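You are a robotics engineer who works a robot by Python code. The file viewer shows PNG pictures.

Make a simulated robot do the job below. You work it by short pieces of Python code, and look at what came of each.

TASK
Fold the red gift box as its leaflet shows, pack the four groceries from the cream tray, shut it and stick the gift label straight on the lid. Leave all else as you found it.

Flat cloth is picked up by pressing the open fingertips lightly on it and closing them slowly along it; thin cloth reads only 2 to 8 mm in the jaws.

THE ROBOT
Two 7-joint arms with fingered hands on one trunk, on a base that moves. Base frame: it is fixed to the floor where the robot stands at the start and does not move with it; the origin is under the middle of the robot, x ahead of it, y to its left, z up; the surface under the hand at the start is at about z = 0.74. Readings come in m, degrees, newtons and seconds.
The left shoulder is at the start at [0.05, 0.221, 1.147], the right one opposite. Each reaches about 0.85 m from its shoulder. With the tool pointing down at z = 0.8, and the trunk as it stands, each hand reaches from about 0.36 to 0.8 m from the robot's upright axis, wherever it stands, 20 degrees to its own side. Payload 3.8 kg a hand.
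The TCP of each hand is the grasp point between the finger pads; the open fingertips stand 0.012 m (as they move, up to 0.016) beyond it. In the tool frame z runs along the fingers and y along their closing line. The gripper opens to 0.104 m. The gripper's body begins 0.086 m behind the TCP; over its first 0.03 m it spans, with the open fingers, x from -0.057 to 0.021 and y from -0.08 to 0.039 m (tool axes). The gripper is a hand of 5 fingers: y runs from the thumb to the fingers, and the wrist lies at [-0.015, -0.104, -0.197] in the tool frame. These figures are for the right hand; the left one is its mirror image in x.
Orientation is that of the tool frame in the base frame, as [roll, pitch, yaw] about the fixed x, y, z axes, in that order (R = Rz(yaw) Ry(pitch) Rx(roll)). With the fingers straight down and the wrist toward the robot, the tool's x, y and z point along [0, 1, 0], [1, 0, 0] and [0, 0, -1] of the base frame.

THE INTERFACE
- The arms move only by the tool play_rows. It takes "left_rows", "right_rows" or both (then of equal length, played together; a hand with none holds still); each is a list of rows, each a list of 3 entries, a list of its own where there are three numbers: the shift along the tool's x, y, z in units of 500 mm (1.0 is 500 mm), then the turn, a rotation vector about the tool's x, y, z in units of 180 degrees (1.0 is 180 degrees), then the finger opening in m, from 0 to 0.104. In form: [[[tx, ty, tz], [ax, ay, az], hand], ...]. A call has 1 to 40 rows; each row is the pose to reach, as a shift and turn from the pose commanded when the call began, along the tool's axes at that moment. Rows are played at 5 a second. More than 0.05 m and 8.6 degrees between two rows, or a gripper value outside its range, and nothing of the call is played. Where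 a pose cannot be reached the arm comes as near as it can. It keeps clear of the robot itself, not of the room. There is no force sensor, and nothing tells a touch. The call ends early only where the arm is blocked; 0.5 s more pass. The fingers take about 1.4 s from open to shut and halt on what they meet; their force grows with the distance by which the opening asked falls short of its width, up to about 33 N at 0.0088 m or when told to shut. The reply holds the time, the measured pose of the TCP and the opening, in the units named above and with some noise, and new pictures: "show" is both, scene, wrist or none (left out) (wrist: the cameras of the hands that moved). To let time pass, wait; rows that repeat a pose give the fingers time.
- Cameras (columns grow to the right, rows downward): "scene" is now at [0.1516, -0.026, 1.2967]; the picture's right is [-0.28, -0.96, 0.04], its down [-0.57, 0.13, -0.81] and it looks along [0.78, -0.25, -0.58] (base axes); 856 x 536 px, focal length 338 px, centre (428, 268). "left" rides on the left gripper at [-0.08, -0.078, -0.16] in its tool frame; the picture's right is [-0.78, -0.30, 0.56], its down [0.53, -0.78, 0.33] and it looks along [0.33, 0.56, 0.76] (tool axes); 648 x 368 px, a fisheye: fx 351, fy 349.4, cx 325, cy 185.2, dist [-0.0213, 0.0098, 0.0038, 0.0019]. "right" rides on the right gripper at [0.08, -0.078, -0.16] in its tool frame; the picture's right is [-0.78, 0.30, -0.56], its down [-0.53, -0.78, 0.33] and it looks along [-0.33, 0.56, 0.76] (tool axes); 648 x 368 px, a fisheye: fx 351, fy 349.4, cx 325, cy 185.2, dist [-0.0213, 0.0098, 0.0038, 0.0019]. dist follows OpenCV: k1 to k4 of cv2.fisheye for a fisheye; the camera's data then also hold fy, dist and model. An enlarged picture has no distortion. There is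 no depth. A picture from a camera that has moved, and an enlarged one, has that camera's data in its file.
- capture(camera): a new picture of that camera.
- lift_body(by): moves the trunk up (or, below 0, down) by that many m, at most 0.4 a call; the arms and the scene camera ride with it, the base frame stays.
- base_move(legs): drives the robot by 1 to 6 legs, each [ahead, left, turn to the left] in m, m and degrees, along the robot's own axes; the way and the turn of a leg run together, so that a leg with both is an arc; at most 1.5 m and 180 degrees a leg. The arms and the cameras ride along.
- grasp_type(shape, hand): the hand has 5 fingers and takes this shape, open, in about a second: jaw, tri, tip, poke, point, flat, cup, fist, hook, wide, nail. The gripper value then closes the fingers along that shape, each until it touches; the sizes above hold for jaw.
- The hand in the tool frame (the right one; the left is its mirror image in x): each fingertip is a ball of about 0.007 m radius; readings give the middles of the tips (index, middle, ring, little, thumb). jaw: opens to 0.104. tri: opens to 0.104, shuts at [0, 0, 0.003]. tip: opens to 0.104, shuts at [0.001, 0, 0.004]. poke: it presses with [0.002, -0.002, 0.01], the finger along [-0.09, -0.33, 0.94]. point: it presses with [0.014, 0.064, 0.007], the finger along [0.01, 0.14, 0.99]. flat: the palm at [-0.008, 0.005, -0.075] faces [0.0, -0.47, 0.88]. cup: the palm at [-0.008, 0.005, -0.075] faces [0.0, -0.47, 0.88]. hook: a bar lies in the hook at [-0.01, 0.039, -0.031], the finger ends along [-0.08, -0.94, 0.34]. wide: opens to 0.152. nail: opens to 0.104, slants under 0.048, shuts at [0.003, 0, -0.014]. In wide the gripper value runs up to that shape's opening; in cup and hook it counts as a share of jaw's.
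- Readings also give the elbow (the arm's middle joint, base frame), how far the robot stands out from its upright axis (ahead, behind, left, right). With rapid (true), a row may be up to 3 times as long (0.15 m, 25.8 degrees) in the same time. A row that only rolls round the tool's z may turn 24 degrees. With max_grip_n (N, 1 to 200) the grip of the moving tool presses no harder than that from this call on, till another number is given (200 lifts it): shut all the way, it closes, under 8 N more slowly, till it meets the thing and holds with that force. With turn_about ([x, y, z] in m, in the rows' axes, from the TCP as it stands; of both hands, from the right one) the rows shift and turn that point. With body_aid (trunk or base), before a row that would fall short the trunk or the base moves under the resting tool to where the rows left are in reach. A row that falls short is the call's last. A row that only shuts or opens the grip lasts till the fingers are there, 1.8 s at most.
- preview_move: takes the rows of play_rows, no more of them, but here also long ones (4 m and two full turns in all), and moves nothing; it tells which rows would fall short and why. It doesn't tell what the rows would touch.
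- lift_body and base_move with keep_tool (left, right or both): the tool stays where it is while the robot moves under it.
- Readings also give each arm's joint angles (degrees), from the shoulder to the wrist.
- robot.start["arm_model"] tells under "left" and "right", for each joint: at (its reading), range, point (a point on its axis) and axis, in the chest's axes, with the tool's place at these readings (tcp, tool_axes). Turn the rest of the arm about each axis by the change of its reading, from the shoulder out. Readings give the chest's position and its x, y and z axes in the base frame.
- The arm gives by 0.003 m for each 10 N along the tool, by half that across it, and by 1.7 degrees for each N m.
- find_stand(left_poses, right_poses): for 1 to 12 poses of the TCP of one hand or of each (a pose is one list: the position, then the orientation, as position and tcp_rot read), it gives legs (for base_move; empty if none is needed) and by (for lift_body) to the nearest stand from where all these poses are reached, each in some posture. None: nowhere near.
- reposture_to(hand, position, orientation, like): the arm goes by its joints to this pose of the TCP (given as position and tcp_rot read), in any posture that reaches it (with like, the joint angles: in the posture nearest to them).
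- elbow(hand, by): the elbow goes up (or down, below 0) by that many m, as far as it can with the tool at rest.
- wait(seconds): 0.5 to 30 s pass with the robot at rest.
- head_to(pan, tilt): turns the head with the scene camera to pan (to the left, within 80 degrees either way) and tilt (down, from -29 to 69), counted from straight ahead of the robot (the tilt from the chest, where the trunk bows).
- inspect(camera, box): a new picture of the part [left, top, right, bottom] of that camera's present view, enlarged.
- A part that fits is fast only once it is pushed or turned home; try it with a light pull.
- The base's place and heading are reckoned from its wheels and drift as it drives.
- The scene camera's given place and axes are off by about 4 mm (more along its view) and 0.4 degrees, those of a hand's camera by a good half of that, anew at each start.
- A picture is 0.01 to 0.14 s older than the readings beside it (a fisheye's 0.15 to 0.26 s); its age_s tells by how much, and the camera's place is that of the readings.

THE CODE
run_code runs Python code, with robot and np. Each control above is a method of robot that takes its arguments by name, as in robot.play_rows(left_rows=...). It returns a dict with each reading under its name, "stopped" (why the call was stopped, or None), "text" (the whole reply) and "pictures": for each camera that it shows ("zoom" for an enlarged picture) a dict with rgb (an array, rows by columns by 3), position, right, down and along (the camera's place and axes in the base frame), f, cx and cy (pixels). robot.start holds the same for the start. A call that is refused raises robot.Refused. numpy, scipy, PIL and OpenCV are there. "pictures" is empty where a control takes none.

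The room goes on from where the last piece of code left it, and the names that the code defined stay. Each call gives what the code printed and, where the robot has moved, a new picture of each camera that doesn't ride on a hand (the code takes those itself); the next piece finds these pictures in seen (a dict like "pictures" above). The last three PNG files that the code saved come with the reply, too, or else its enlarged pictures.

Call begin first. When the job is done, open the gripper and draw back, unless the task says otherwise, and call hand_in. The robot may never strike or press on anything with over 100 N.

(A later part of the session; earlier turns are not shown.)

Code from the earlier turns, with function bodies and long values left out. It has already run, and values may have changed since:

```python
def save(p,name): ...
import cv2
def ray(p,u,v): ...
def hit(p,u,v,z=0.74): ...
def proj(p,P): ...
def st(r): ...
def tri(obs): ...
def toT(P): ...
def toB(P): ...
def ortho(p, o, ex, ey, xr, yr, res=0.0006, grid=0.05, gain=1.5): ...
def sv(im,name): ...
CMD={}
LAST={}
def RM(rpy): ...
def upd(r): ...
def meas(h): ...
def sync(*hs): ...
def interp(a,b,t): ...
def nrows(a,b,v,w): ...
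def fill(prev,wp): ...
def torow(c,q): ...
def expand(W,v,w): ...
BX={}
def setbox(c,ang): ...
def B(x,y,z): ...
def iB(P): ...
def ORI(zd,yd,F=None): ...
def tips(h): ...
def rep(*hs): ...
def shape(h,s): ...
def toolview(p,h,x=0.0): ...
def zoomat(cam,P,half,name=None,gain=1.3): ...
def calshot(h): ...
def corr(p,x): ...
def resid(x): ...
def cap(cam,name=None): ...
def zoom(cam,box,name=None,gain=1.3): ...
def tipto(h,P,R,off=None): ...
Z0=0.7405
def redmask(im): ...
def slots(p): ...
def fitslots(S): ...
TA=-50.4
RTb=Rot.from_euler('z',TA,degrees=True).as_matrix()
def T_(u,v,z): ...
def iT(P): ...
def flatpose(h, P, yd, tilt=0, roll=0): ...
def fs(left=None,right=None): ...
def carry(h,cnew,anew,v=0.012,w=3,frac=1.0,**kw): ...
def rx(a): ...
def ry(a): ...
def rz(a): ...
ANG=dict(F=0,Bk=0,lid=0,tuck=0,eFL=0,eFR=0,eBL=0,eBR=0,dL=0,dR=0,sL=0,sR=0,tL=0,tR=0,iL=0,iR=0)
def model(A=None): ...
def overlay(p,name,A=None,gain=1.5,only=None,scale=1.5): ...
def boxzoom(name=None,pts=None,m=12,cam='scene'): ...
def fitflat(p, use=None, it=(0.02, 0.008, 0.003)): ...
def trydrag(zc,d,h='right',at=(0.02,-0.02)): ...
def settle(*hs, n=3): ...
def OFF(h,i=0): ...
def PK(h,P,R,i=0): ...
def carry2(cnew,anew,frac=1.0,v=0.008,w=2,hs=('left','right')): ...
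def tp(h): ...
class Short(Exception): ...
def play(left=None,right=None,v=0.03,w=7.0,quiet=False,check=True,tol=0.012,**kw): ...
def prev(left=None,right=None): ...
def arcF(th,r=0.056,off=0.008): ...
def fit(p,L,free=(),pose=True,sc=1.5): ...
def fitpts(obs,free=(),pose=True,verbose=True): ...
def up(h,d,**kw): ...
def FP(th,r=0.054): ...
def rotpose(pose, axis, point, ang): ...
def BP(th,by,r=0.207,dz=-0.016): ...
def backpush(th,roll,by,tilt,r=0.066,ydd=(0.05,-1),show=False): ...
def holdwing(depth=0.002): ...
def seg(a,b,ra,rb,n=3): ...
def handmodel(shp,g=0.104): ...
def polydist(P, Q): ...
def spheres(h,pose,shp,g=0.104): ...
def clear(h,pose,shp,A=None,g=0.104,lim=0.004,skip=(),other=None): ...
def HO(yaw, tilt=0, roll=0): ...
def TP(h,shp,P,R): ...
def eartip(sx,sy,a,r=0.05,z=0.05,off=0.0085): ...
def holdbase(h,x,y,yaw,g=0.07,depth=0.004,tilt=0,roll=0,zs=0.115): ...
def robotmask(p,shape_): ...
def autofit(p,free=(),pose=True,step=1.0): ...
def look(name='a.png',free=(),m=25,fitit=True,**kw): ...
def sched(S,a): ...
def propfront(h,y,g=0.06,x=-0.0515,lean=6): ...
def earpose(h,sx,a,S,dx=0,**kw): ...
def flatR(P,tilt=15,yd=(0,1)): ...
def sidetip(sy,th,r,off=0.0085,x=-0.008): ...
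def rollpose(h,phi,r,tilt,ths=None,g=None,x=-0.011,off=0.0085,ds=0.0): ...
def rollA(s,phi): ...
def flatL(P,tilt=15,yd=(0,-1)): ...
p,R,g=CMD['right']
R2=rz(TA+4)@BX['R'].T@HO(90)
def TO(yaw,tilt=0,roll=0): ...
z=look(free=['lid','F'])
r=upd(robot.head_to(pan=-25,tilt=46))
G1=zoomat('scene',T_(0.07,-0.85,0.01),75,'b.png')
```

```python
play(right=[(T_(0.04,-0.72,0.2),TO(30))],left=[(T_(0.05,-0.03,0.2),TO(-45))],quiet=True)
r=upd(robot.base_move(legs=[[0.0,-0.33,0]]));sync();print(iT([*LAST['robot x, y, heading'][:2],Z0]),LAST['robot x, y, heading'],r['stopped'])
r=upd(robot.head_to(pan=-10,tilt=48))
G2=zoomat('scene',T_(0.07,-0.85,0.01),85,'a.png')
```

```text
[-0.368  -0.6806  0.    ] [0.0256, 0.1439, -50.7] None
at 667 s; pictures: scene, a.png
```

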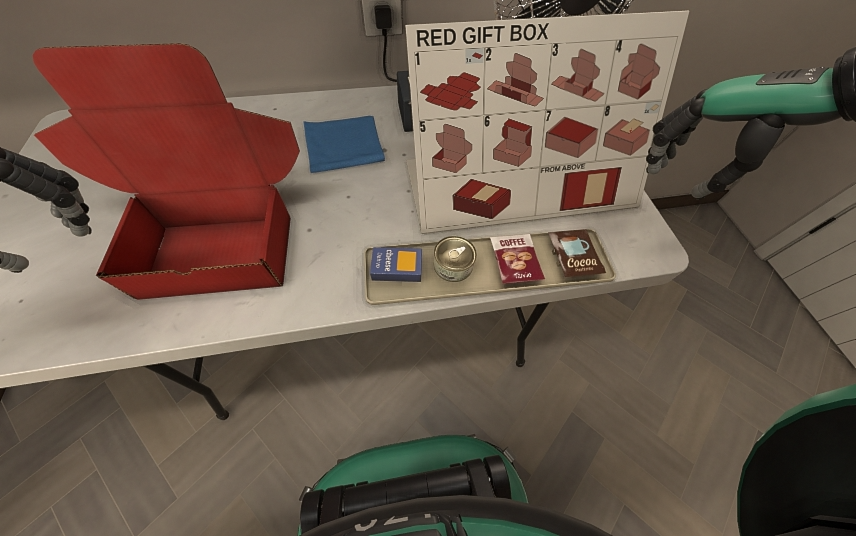

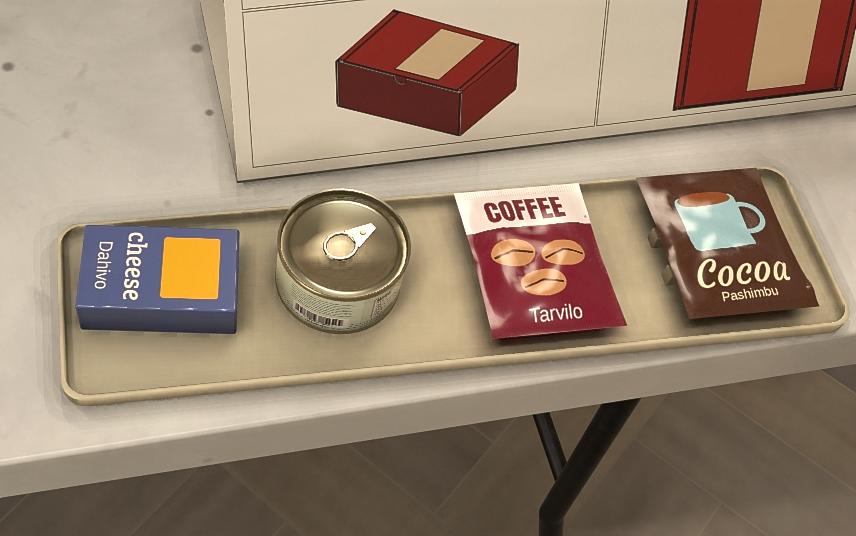

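```python
PT={}
for nm,a,b in [('ch_BL',(124,276),(85,226)),('ch_BR',(265,257),(239,229)),('ch_FR',(299,326),(237,311)),('ch_FL',(152,347),(76,306)),('ch_FLb',(144,377),(81,329)),('ch_FRb',(286,356),(236,333)),
 ('can_ring',(373,253),(340,245)),('can_rivet',(387,235),(366,230)),
 ('cf_BL',(428,198),(454,193)),('cf_BR',(524,173),(579,183)),('cf_FR',(623,285),(627,325)),('cf_FL',(523,314),(494,338)),('cf_bean1',(504,238),(512,253)),('cf_bean3',(543,260),(543,281)),
 ('co_BL',(569,161),(637,178)),('co_BR',(660,138),(756,168)),('co_FR',(764,243),(819,306)),('co_FL',(671,270),(690,319)),('co_cup',(633,170),(702,200)),
 ('leafBL',(217,223),(237,181)),('rail1',(598,212),(654,238)),('rail2',(625,241),(668,274))]:
    X,e=tri([(G1,*a),(G2,*b)]);PT[nm]=iT(X);print(nm,iT(X),e)
sv(ortho(G2,T_(0,0,0.03),RTb[:,0],RTb[:,1],(-0.02,0.16),(-1.1,-0.62),res=0.0004,grid=0.02),'a.png')
```

```text
ch_BL [ 0.1133 -0.6735  0.0287] [array([-0.1, -0.5]), array([0.1, 0.5])]
ch_BR [ 0.0992 -0.7519  0.0281] [array([-0.3, -1.3]), array([0.2, 1.3])]
ch_FR [ 0.0527 -0.7431  0.0266] [array([0.2, 0.2]), array([ 0. , -0.2])]
ch_FL [ 0.0681 -0.6647  0.0267] [array([0.2, 0.5]), array([-0. , -0.5])]
ch_FLb [ 0.0666 -0.6646  0.0046] [array([-0.1, -0.6]), array([0.1, 0.6])]
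ch_FRb [ 0.0518 -0.7428  0.0041] [array([-0.3, -1.1]), array([0.2, 1.2])]
can_ring [ 0.0738 -0.799   0.0395] [array([-0.4, -1.8]), array([0.3, 1.9])]
can_rivet [ 0.0815 -0.8142  0.0391] [array([-0.2, -0.9]), array([0.2, 1. ])]
cf_BL [ 0.1086 -0.8715  0.0218] [array([-0.3, -1.6]), array([0.2, 1.7])]
cf_BR [ 0.1071 -0.9431  0.0186] [array([-0.2, -1.2]), array([0.2, 1.3])]
cf_FR [ 0.0174 -0.9383  0.0181] [array([-0.4, -1.3]), array([0.3, 1.5])]
cf_FL [ 0.0202 -0.8682  0.0199] [array([-0.3, -1. ]), array([0.2, 1.1])]
cf_bean1 [ 0.0657 -0.8905  0.024 ] [array([-0.1, -0.5]), array([0.1, 0.5])]
cf_bean3 [ 0.0456 -0.9011  0.024 ] [array([-0.6, -2. ]), array([0.4, 2.3])]
co_BL [ 0.1053 -0.9762  0.0189] [array([-0.2, -1.1]), array([0.2, 1.2])]
co_BR [ 0.101  -1.0445  0.0198] [array([-0.3, -1.4]), array([0.2, 1.6])]
co_FR [ 0.012  -1.041   0.0186] [array([-0.5, -1.5]), array([0.4, 1.8])]
co_FL [ 0.0151 -0.9708  0.0198] [array([-0.3, -1. ]), array([0.2, 1.2])]
co_cup [ 0.0833 -1.0041  0.0224] [array([-0.2, -1.1]), array([0.2, 1.3])]
leafBL [ 0.147  -0.759   0.0046] [array([-0.3, -1.5]), array([0.2, 1.6])]
rail1 [ 0.0728 -0.9781  0.0069] [array([-0.2, -1. ]), array([0.2, 1.1])]
rail2 [ 0.0489 -0.9769  0.0073] [array([-0.5, -1.6]), array([0.3, 1.8])]
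at 667 s; pictures: a.png
```

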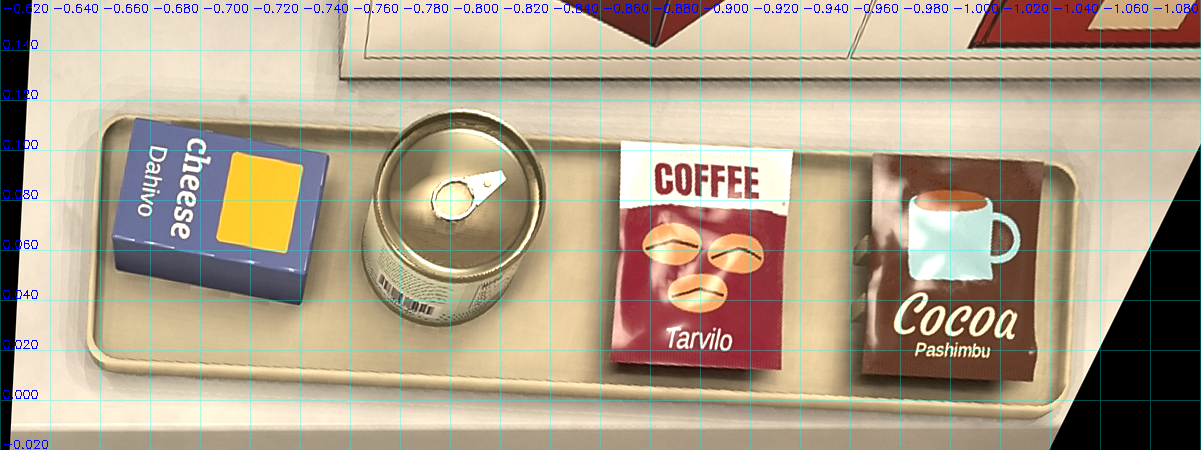

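```python
import inspect, time
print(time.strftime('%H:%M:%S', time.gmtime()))
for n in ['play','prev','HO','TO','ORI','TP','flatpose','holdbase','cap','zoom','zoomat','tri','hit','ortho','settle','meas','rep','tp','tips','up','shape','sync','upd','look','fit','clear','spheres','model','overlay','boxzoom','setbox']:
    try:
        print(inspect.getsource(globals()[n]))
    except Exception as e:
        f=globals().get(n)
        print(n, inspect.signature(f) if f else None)
print(ANG, BX)
p=cap('scene','s_now')
```

```text
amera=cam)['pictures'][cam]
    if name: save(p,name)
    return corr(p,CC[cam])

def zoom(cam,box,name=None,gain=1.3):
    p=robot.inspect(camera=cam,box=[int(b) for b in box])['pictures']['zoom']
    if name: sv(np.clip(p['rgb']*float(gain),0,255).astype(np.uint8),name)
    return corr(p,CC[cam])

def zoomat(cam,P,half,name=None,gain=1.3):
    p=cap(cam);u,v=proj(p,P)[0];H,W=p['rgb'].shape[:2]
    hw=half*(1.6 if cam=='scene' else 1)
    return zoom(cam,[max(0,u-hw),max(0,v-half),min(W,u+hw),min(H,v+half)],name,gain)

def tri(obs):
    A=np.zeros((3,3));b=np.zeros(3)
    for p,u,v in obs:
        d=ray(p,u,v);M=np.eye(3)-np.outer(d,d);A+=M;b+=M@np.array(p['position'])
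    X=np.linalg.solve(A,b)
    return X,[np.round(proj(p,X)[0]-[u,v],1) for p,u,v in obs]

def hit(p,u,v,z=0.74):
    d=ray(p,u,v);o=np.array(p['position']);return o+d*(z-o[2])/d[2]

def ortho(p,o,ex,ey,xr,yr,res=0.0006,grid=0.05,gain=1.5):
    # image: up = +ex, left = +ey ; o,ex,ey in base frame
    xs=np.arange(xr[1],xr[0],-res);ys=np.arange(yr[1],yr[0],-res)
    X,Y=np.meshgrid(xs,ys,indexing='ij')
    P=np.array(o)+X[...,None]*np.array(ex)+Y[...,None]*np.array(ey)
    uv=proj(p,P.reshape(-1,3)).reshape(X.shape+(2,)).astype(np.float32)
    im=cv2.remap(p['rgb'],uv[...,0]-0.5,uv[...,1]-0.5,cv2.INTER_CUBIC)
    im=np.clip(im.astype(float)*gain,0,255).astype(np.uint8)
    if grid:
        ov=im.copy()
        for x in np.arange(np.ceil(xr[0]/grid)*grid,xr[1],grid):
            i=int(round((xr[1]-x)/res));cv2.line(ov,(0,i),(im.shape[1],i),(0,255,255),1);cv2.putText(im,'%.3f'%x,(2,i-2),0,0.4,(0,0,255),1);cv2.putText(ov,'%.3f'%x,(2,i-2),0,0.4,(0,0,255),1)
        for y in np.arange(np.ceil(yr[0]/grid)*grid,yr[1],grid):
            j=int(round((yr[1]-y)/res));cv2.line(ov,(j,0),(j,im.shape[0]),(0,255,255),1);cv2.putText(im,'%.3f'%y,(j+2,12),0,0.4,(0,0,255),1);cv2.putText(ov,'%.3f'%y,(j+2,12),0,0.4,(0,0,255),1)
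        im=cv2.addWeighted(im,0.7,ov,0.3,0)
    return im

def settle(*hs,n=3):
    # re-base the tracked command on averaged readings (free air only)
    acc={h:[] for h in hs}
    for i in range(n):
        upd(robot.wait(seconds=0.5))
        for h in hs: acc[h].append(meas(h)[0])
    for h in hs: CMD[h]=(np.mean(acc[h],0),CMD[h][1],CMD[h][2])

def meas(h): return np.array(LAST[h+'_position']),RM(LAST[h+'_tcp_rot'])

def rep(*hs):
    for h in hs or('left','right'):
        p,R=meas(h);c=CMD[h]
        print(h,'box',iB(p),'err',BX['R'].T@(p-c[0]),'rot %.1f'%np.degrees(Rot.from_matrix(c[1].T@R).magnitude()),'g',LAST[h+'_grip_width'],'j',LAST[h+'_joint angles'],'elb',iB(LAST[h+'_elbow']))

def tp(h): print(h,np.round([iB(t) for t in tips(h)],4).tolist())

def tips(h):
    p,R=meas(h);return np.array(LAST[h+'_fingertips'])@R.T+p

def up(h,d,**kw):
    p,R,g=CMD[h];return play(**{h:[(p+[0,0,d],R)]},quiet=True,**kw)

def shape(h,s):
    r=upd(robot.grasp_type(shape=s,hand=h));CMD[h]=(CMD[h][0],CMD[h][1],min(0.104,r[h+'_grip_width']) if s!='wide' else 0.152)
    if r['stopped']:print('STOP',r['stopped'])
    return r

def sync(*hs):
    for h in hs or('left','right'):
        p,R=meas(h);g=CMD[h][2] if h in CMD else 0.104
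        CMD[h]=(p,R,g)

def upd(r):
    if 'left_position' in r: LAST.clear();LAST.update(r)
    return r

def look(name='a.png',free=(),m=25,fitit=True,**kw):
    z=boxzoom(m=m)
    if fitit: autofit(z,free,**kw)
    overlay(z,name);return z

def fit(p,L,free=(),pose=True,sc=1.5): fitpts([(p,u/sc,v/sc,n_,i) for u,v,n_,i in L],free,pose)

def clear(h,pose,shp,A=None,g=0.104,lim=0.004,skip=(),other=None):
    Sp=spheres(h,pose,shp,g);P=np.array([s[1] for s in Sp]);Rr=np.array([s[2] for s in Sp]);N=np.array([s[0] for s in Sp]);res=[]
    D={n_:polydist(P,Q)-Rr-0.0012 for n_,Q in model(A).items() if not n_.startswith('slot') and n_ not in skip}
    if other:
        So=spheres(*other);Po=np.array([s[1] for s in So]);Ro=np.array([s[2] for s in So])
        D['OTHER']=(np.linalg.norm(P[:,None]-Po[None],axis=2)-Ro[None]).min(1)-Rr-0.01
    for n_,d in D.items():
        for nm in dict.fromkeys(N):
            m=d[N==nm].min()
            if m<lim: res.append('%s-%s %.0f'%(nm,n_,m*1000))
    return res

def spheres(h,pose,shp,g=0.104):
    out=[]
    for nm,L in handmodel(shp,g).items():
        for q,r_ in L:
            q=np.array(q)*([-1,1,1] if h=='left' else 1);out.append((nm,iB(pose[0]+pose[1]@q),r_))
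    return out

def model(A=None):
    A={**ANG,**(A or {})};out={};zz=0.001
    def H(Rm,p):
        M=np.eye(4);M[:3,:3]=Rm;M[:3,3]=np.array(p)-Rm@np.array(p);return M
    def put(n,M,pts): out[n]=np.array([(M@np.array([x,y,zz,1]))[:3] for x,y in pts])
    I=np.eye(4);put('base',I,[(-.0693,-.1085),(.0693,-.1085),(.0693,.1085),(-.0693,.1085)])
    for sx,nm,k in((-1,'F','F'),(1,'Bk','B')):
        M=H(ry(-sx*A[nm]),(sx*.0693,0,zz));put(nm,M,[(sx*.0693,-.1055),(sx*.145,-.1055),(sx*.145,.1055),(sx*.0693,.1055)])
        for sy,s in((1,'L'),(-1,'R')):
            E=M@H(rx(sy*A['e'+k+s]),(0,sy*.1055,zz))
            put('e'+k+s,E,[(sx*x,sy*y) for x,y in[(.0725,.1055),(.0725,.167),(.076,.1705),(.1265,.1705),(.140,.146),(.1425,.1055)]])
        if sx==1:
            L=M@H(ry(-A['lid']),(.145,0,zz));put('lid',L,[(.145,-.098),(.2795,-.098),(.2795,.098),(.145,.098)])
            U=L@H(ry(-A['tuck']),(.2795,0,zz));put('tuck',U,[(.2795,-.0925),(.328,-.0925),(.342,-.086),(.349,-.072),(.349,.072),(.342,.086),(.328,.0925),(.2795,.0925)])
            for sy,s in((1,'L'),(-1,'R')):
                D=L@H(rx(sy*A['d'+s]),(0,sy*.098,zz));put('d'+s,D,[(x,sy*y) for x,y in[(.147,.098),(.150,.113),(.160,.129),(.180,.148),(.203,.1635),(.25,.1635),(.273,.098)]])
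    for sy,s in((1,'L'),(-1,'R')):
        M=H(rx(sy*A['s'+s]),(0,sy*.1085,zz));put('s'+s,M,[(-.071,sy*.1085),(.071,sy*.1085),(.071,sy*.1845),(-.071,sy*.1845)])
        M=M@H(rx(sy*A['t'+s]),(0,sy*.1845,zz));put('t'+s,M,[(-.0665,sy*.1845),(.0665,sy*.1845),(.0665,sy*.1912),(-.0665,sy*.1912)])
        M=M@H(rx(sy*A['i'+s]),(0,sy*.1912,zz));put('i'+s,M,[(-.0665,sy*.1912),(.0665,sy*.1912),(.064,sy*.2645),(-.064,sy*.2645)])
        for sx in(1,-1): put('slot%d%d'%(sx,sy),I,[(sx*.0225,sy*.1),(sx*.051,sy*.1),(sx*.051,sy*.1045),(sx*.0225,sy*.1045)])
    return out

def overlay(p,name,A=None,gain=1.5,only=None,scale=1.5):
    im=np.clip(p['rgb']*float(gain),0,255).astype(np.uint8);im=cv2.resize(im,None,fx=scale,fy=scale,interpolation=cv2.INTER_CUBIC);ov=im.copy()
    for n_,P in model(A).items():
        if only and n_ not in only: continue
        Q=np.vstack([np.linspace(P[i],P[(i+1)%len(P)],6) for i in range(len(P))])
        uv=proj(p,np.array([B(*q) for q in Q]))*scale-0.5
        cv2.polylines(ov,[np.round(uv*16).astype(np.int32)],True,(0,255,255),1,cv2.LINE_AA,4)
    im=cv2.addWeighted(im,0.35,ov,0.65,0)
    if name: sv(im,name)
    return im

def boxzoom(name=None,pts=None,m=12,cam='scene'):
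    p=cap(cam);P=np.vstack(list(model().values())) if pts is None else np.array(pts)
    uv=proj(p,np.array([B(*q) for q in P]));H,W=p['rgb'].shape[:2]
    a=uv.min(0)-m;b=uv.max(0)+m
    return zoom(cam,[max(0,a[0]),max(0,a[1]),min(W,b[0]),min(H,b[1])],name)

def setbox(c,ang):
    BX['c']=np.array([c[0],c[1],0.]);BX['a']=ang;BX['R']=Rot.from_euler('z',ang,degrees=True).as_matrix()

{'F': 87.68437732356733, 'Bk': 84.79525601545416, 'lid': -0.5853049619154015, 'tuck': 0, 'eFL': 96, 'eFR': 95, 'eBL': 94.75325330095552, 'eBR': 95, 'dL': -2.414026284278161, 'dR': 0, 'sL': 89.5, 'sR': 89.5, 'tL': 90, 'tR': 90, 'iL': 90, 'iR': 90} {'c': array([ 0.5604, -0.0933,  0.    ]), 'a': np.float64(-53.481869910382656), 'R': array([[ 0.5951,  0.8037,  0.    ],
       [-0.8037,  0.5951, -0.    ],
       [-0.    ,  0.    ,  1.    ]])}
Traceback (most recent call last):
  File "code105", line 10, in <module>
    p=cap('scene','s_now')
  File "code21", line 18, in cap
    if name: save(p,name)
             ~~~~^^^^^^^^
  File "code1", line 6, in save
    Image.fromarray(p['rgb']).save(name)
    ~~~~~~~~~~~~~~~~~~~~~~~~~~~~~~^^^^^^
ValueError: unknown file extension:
at 667 s; pictures: none, as the robot has not moved
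```

```python
p=cap('scene');sv(cv2.resize(np.clip(p['rgb']*1.3,0,255).astype(np.uint8),None,fx=1.6,fy=1.6,interpolation=cv2.INTER_CUBIC),'a.png')
```

```text
at 667 s; pictures: a.png
```

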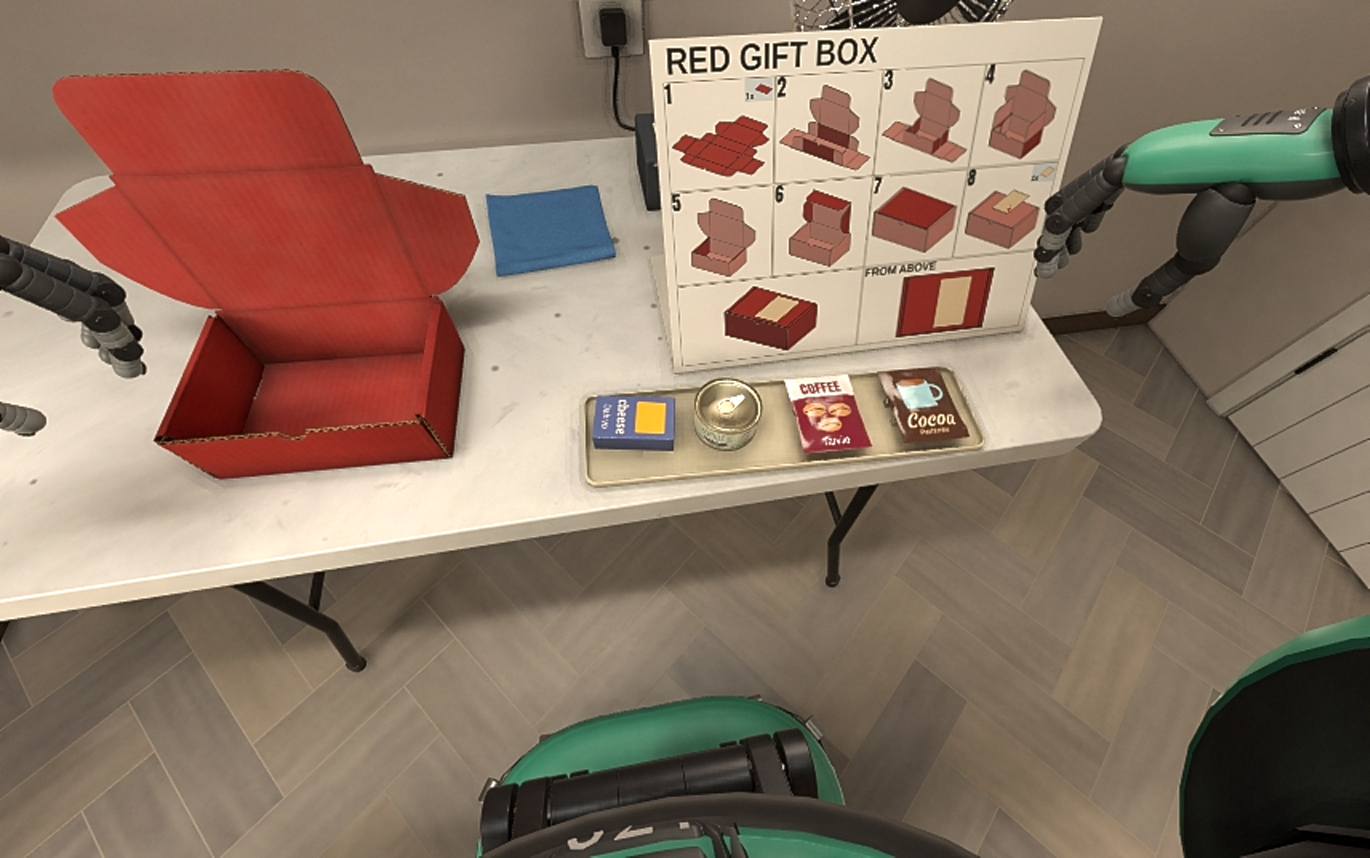

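```python
z1=zoom('scene',[410,95,670,240],'a.png',gain=1.1)
z2=zoom('scene',[355,215,625,315],'b.png',gain=1.2)
print(iT(CMD['left'][0]),iT(CMD['right'][0]))
print({k:v for k,v in LAST.items() if k not in('text','pictures')})
```

```text
[ 0.0478 -0.3649  0.2005] [ 0.0394 -1.053   0.2007]
{'stopped': None, 'clock': 666.8, 'left_position': [0.5336, 0.0246, 0.9412], 'left_tcp_rot': [-179.9, 0.2, -5.4], 'left_grip_width': 0.0389, 'left_shape': 'jaw', 'left_fingertips': [[-0.006, 0.027, 0.0037], [0.0105, 0.0267, 0.0032], [0.0276, 0.0268, 0.0005], [0.0427, 0.0296, -0.0121], [-0.0001, -0.0285, 0.0032]], 'left_joint angles': [10.3, 55.9, 25.2, 125.3, 85.2, -92.3, -18.8], 'left_elbow': [0.4465, 0.3737, 0.9469], 'right_position': [-0.0019, -0.4075, 0.941], 'right_tcp_rot': [-179.8, 0.2, 69.6], 'right_grip_width': 0.0369, 'right_shape': 'jaw', 'right_fingertips': [[0.0058, 0.027, 0.0037], [-0.0106, 0.0278, 0.0045], [-0.0268, 0.0282, -0.0003], [-0.0432, 0.0282, -0.0125], [0.0001, -0.0285, 0.0029]], 'right_joint angles': [-1.3, 56.6, 38.2, 124.7, 81.7, -89.9, -13.4], 'right_elbow': [-0.3033, -0.1974, 0.9567], 'trunk travel left (down, up)': [-0.185, 0.272], 'robot x, y, heading': [0.0257, 0.144, -50.7], 'stands out': [0.484, 0.38, 0.544, 0.545], 'chest position': [0.0426, 0.124, 1.1105], 'chest axes': [[0.6204, -0.7603, -0.1926], [0.7748, 0.6322, 0.0], [0.1217, -0.1492, 0.9813]], 'head pan, tilt': [-10.0, 48.0]}
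at 667 s; pictures: a.png, b.png
```

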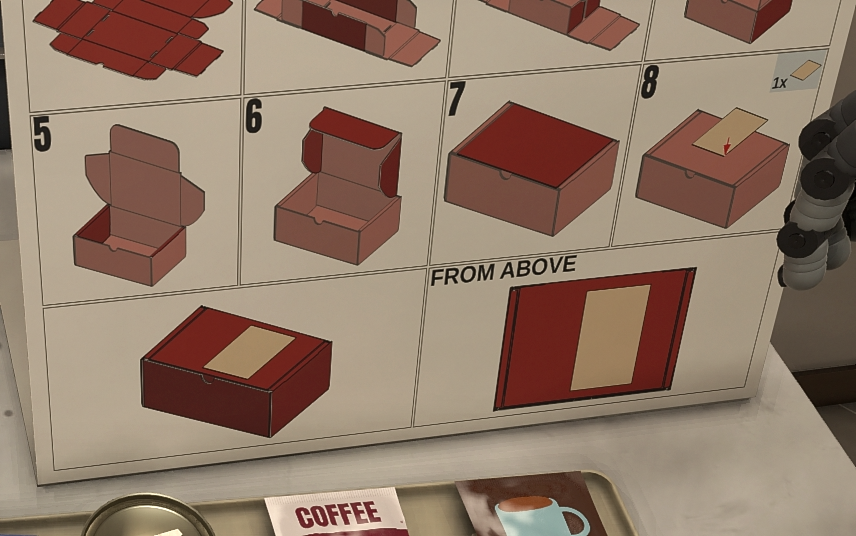

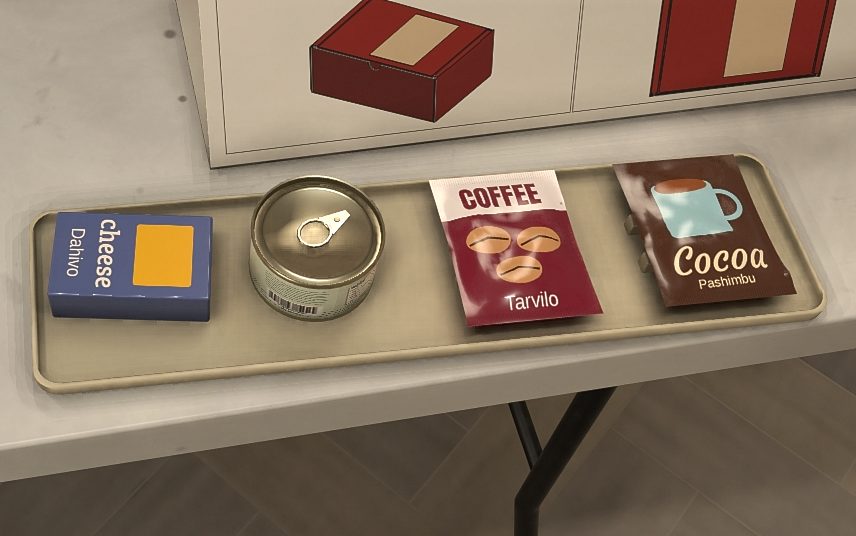

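```python
Rs=TO(88.5)
print(prev(right=[(T_(0.04,-0.95,0.16),TO(60),0.084),(T_(0.063,-0.905,0.09),Rs),(T_(0.063,-0.905,0.02),Rs)]))
play(right=[(T_(0.04,-0.95,0.16),TO(60),0.084),(T_(0.063,-0.905,0.09),Rs)])
robot.wait(seconds=0.5)
pr=cap('right');sv(cv2.resize(np.clip(pr['rgb']*1.3,0,255).astype(np.uint8),None,fx=2,fy=2,interpolation=cv2.INTER_CUBIC),'a.png')
z1=zoomat('right',T_(0.06,-0.93,0.015),110,'b.png')
z2=zoomat('scene',T_(0.06,-0.95,0.015),45,'c.png')
print(np.round([iT(t) for t in tips('right')],4))
```

```text
every row is in reach
right box [-0.0663 -0.4889  0.089 ] err [ 0.0002  0.0006 -0.001 ] rot 0.4 g 0.0868 j [30.7, 53.5, -16.1, 110.8, 91.6, -88.5, -56.9] elb [-0.3361 -0.7332  0.2033]
[[ 0.0591 -0.8553  0.0844]
 [ 0.075  -0.8558  0.0853]
 [ 0.092  -0.8548  0.0883]
 [ 0.1061 -0.857   0.1034]
 [ 0.0632 -0.9551  0.0862]]
at 670 s; pictures: scene, a.png, b.png, c.png
```

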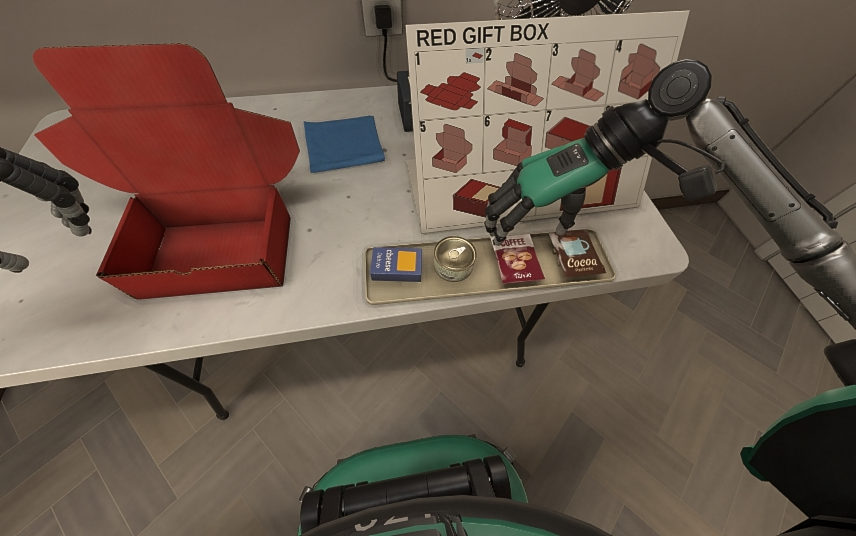

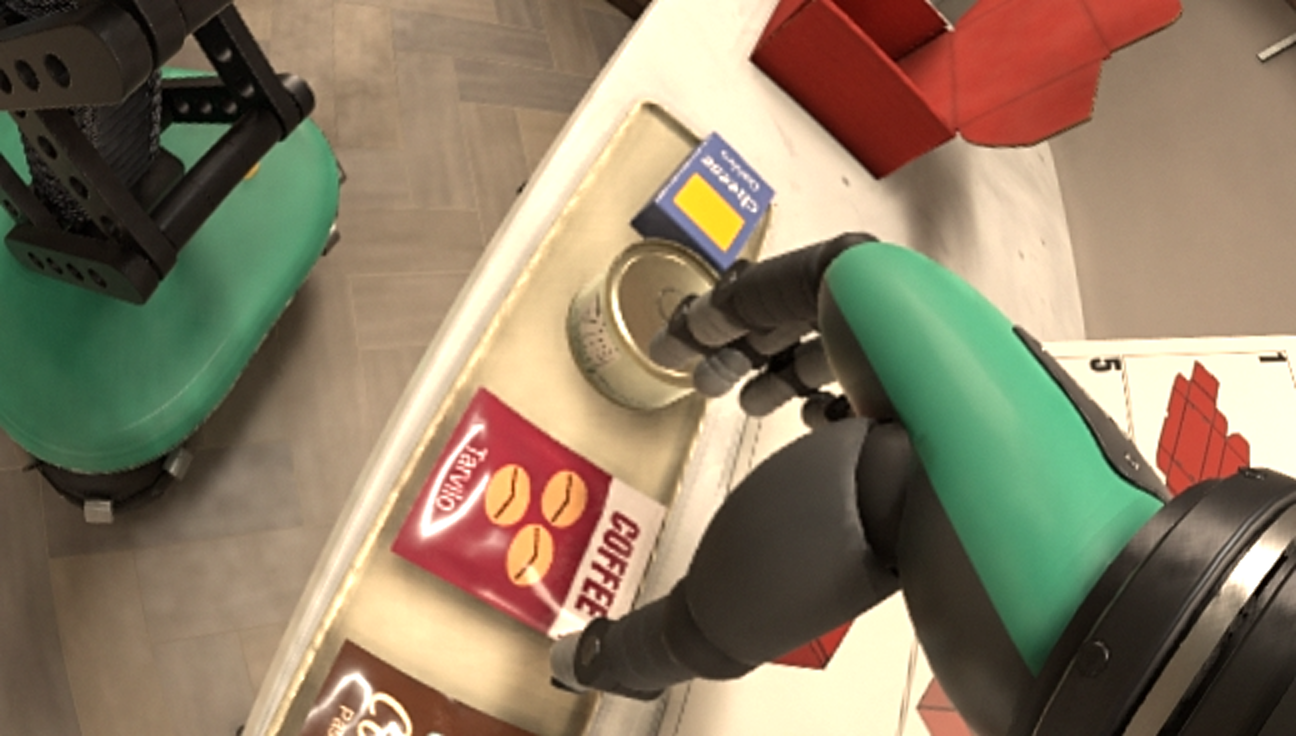

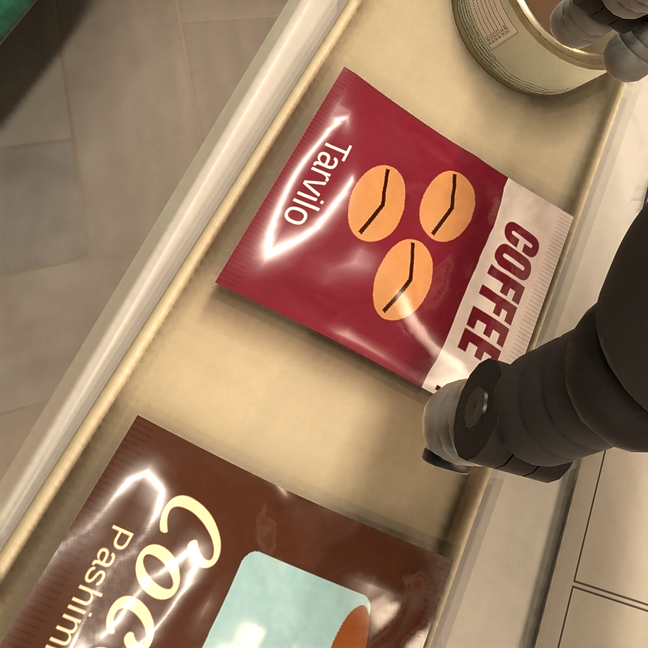

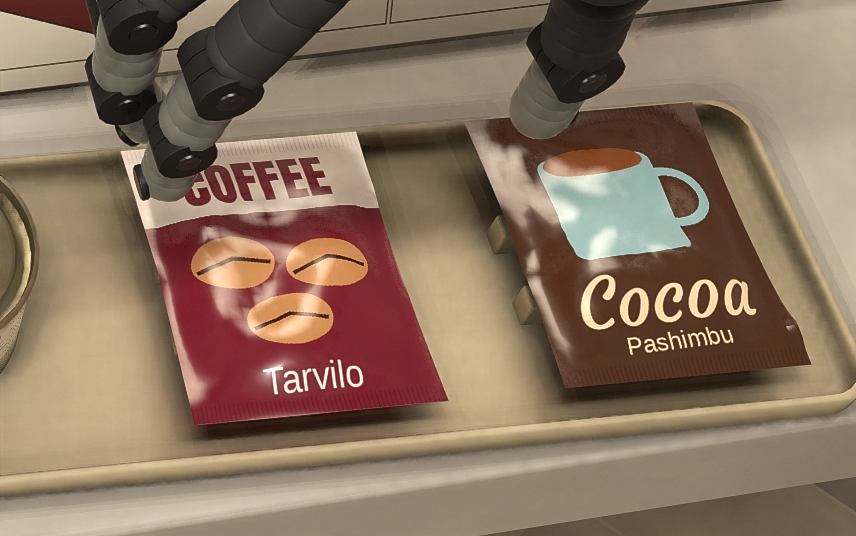

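```python
for a,b in(((345,68),(195,424)),((216,282),(448,401)),((573,216),(122,151))):
    X,e=tri([(z1,*a),(z2,*b)]);print(iT(X).round(4),e)
play(right=[(T_(0.061,-0.905,0.045),Rs,0.08)]);settle('right',n=2)
play(right=[(T_(0.061,-0.905,0.0195),Rs)],v=0.008)
print(np.round([iT(t) for t in tips('right')],4))
z1=zoomat('right',T_(0.06,-0.905,0.015),110,'b.png')
z2=zoomat('scene',T_(0.06,-0.92,0.015),45,'c.png')
```

```text
[ 0.0201 -0.8669  0.0228] [array([-1.7, -0.2]), array([-0.9, -1.6])]
[ 0.016  -0.936   0.0228] [array([-1.6,  0.1]), array([-0.8, -1. ])]
[ 0.1088 -0.8715  0.023 ] [array([-0.6, -0.1]), array([-0.1, -0.6])]
right box [-0.0694 -0.4907  0.046 ] err [-0.0008 -0.001   0.001 ] rot 0.3 g 0.0796 j [26.3, 52.6, -17.5, 108.6, 88.7, -84.4, -61.2] elb [-0.3486 -0.7296  0.1924]
right box [-0.0679 -0.4879  0.0189] err [ 0.0006  0.0017 -0.0006] rot 0.3 g 0.082 j [25.2, 51.1, -19.1, 106.2, 86.7, -82.4, -63.7] elb [-0.3525 -0.7217  0.1819]
[[ 0.0573 -0.8563  0.0146]
 [ 0.0739 -0.8561  0.0151]
 [ 0.0904 -0.8564  0.019 ]
 [ 0.1044 -0.8548  0.0339]
 [ 0.0607 -0.9518  0.0158]]
at 673 s; pictures: scene, b.png, c.png
```

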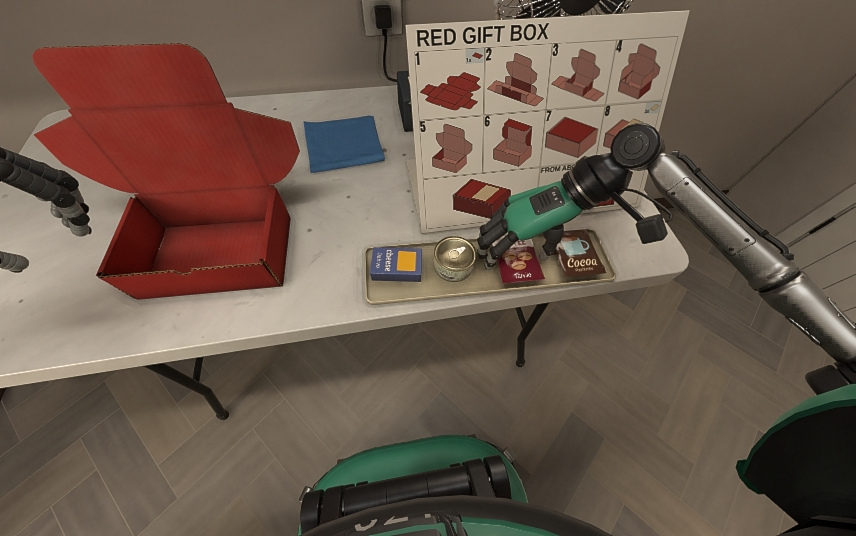

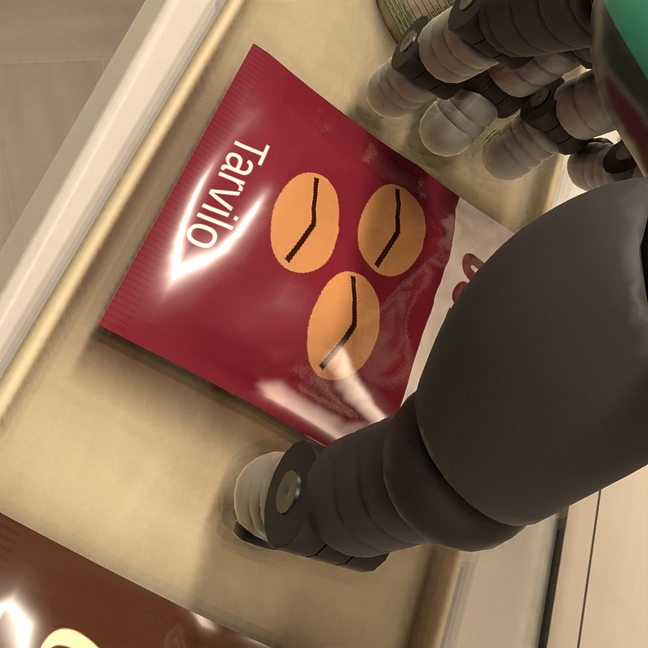

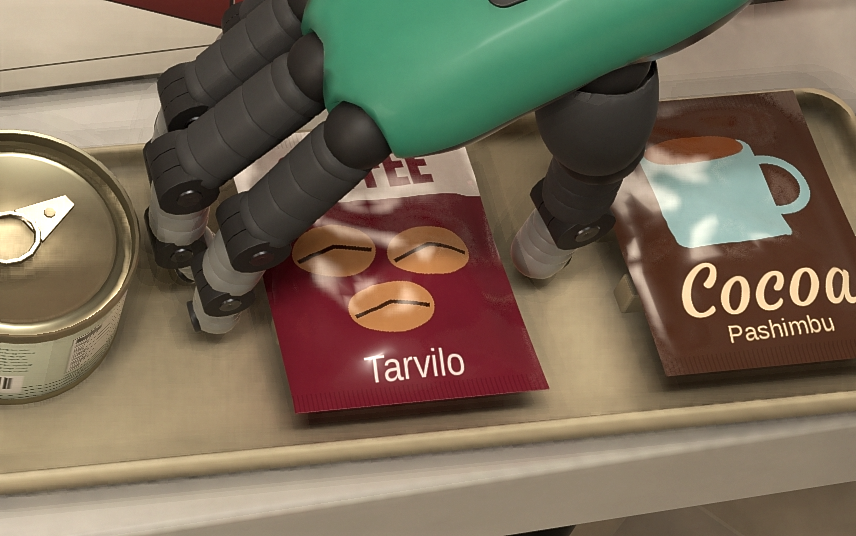

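```python
play(right=[(T_(0.061,-0.9045,0.0225),Rs)],v=0.008,quiet=True)
play(right=[(None,None,0.0)],max_grip_n=5)
upd(robot.wait(seconds=0.7));print(LAST['right_grip_width'],np.round([iT(t) for t in tips('right')],4))
z1=zoomat('right',T_(0.06,-0.905,0.015),110,'a.png')
up('right',0.03,v=0.008)
print(LAST['right_grip_width'],np.round([iT(t) for t in tips('right')],4))
z1=zoomat('right',T_(0.06,-0.905,0.045),110,'b.png')
z2=zoomat('scene',T_(0.06,-0.92,0.035),45,'c.png')
```

```text
right box [-0.0668 -0.4881  0.0235] err [0.0017 0.0011 0.001 ] rot 0.3 g 0.0691 j [25.4, 51.3, -19.0, 106.5, 86.9, -82.6, -63.4] elb [-0.347  -0.7223  0.1816]
0.0658 [[ 0.0584 -0.8658  0.0192]
 [ 0.0743 -0.8659  0.0195]
 [ 0.0913 -0.8683  0.0228]
 [ 0.1059 -0.8684  0.0355]
 [ 0.061  -0.9435  0.0209]]
0.063 [[ 0.0573 -0.8658  0.0481]
 [ 0.0741 -0.866   0.0474]
 [ 0.0913 -0.8684  0.0515]
 [ 0.1051 -0.8699  0.0639]
 [ 0.0615 -0.9422  0.0492]]
at 676 s; pictures: scene, a.png, b.png, c.png
```

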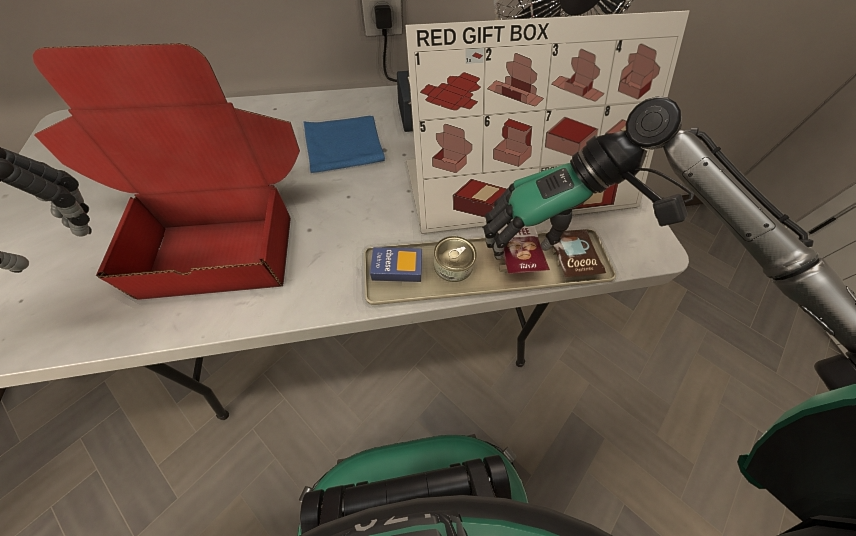

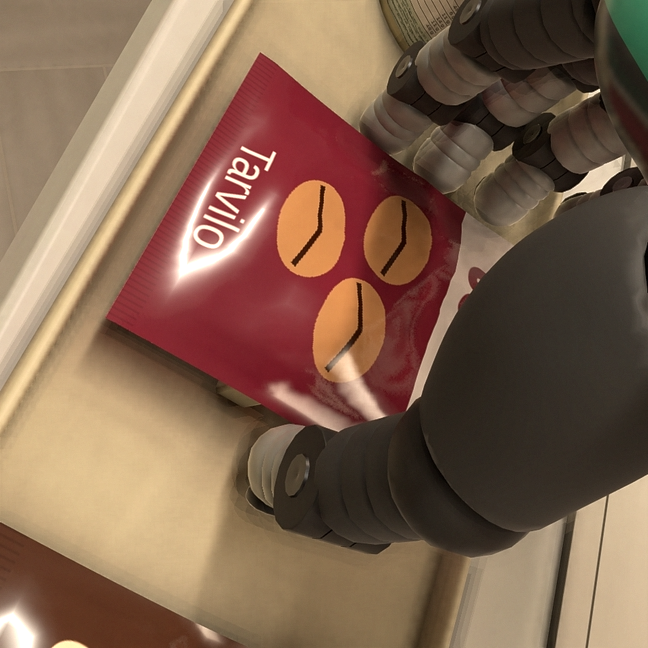

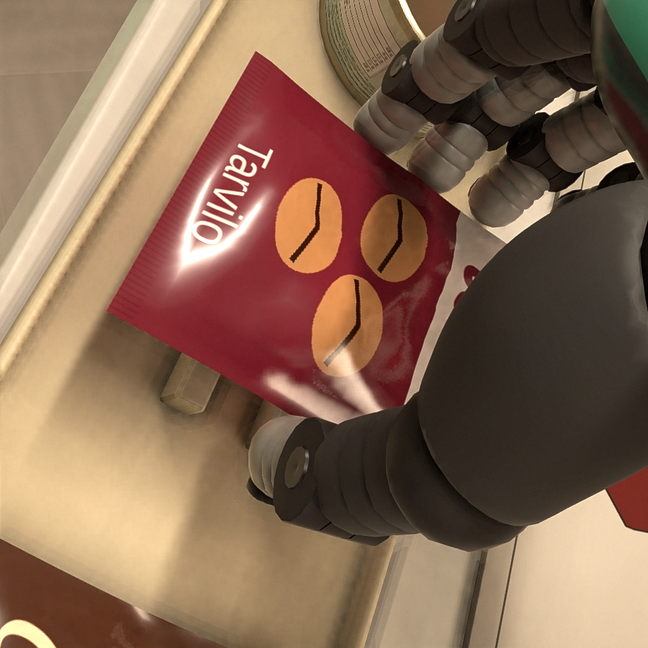

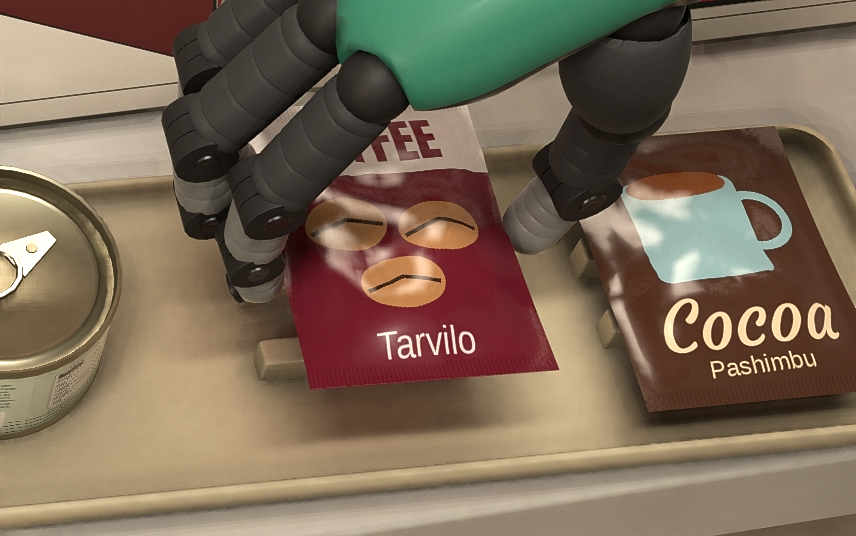

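```python
up('right',0.075,v=0.02)
for yaw in (0,20,90):
    R=HO(yaw)
    print(yaw,prev(right=[(T_(0.03,-0.7,0.14),HO((yaw+90)/2)),(B(0,-0.035,0.13),R),(B(0,-0.035,0.016),R)]))
    print(clear('right',(B(0,-0.035,0.016),R),'jaw',g=0.076,lim=0.01))
print(prev(left=[(T_(0.03,-0.17,0.2),TO(-30))]))
```

```text
0 every row is in reach
['idx-base 4', 'mid-base 3', 'ring-base 7', 'thumb-base 4', 'idx-Bk 10', 'mid-Bk 10']
20 every row is in reach
['idx-base 4', 'mid-base 3', 'ring-base 7', 'thumb-base 4', 'mid-Bk 9', 'ring-Bk 4', 'lit-Bk -0', 'lit-lid 8']
90 every row is in reach
['idx-base 4', 'mid-base 3', 'ring-base 7', 'thumb-base 4', 'thumb-eFR 10']
every row is in reach
at 678 s; pictures: scene
```

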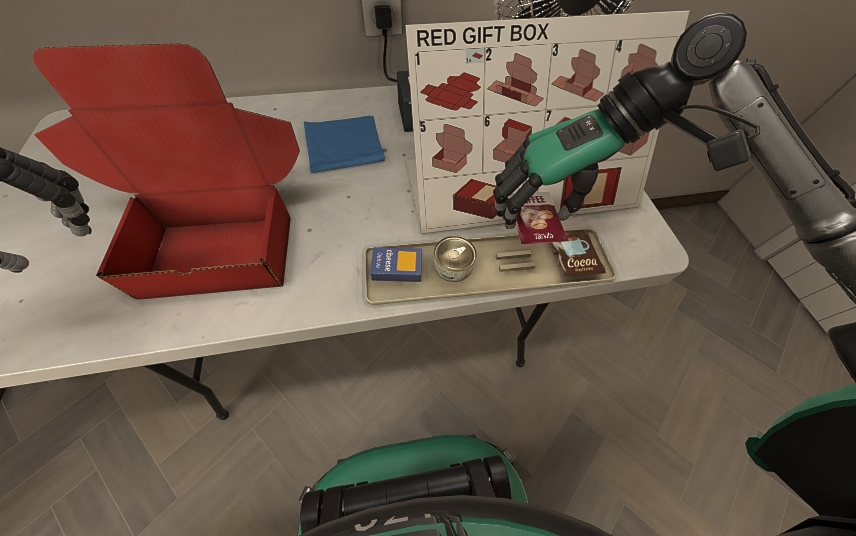

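```python
play(left=[(T_(0.03,-0.17,0.2),TO(-30))],quiet=True)
R0=HO(0)
play(right=[(T_(0.06,-0.75,0.125),HO(70)),(T_(0.10,-0.56,0.125),HO(20)),(B(-0.003,-0.037,0.125),R0)],v=0.025,w=5)
z=look('a.png',free=())
z1=zoomat('right',B(0,-0.03,0.08),150,'b.png')
print(iT(B(0,0,0)),BX['a']-TA)
```

```text
right box [-0.0019 -0.0354  0.1251] err [0.0011 0.0016 0.0001] rot 0.2 g 0.0596 j [80.4, -20.0, -73.8, 62.9, 25.4, -92.4, 75.6] elb [-0.1897 -0.3666  0.2773]
shift [0.0005 0.0012] dyaw 0.1 box [ 0.1564 -0.4185] yaw -3.0 {}
[ 0.1564 -0.4185  0.    ] -2.9854550892269103
at 684 s; pictures: scene, a.png, b.png
```

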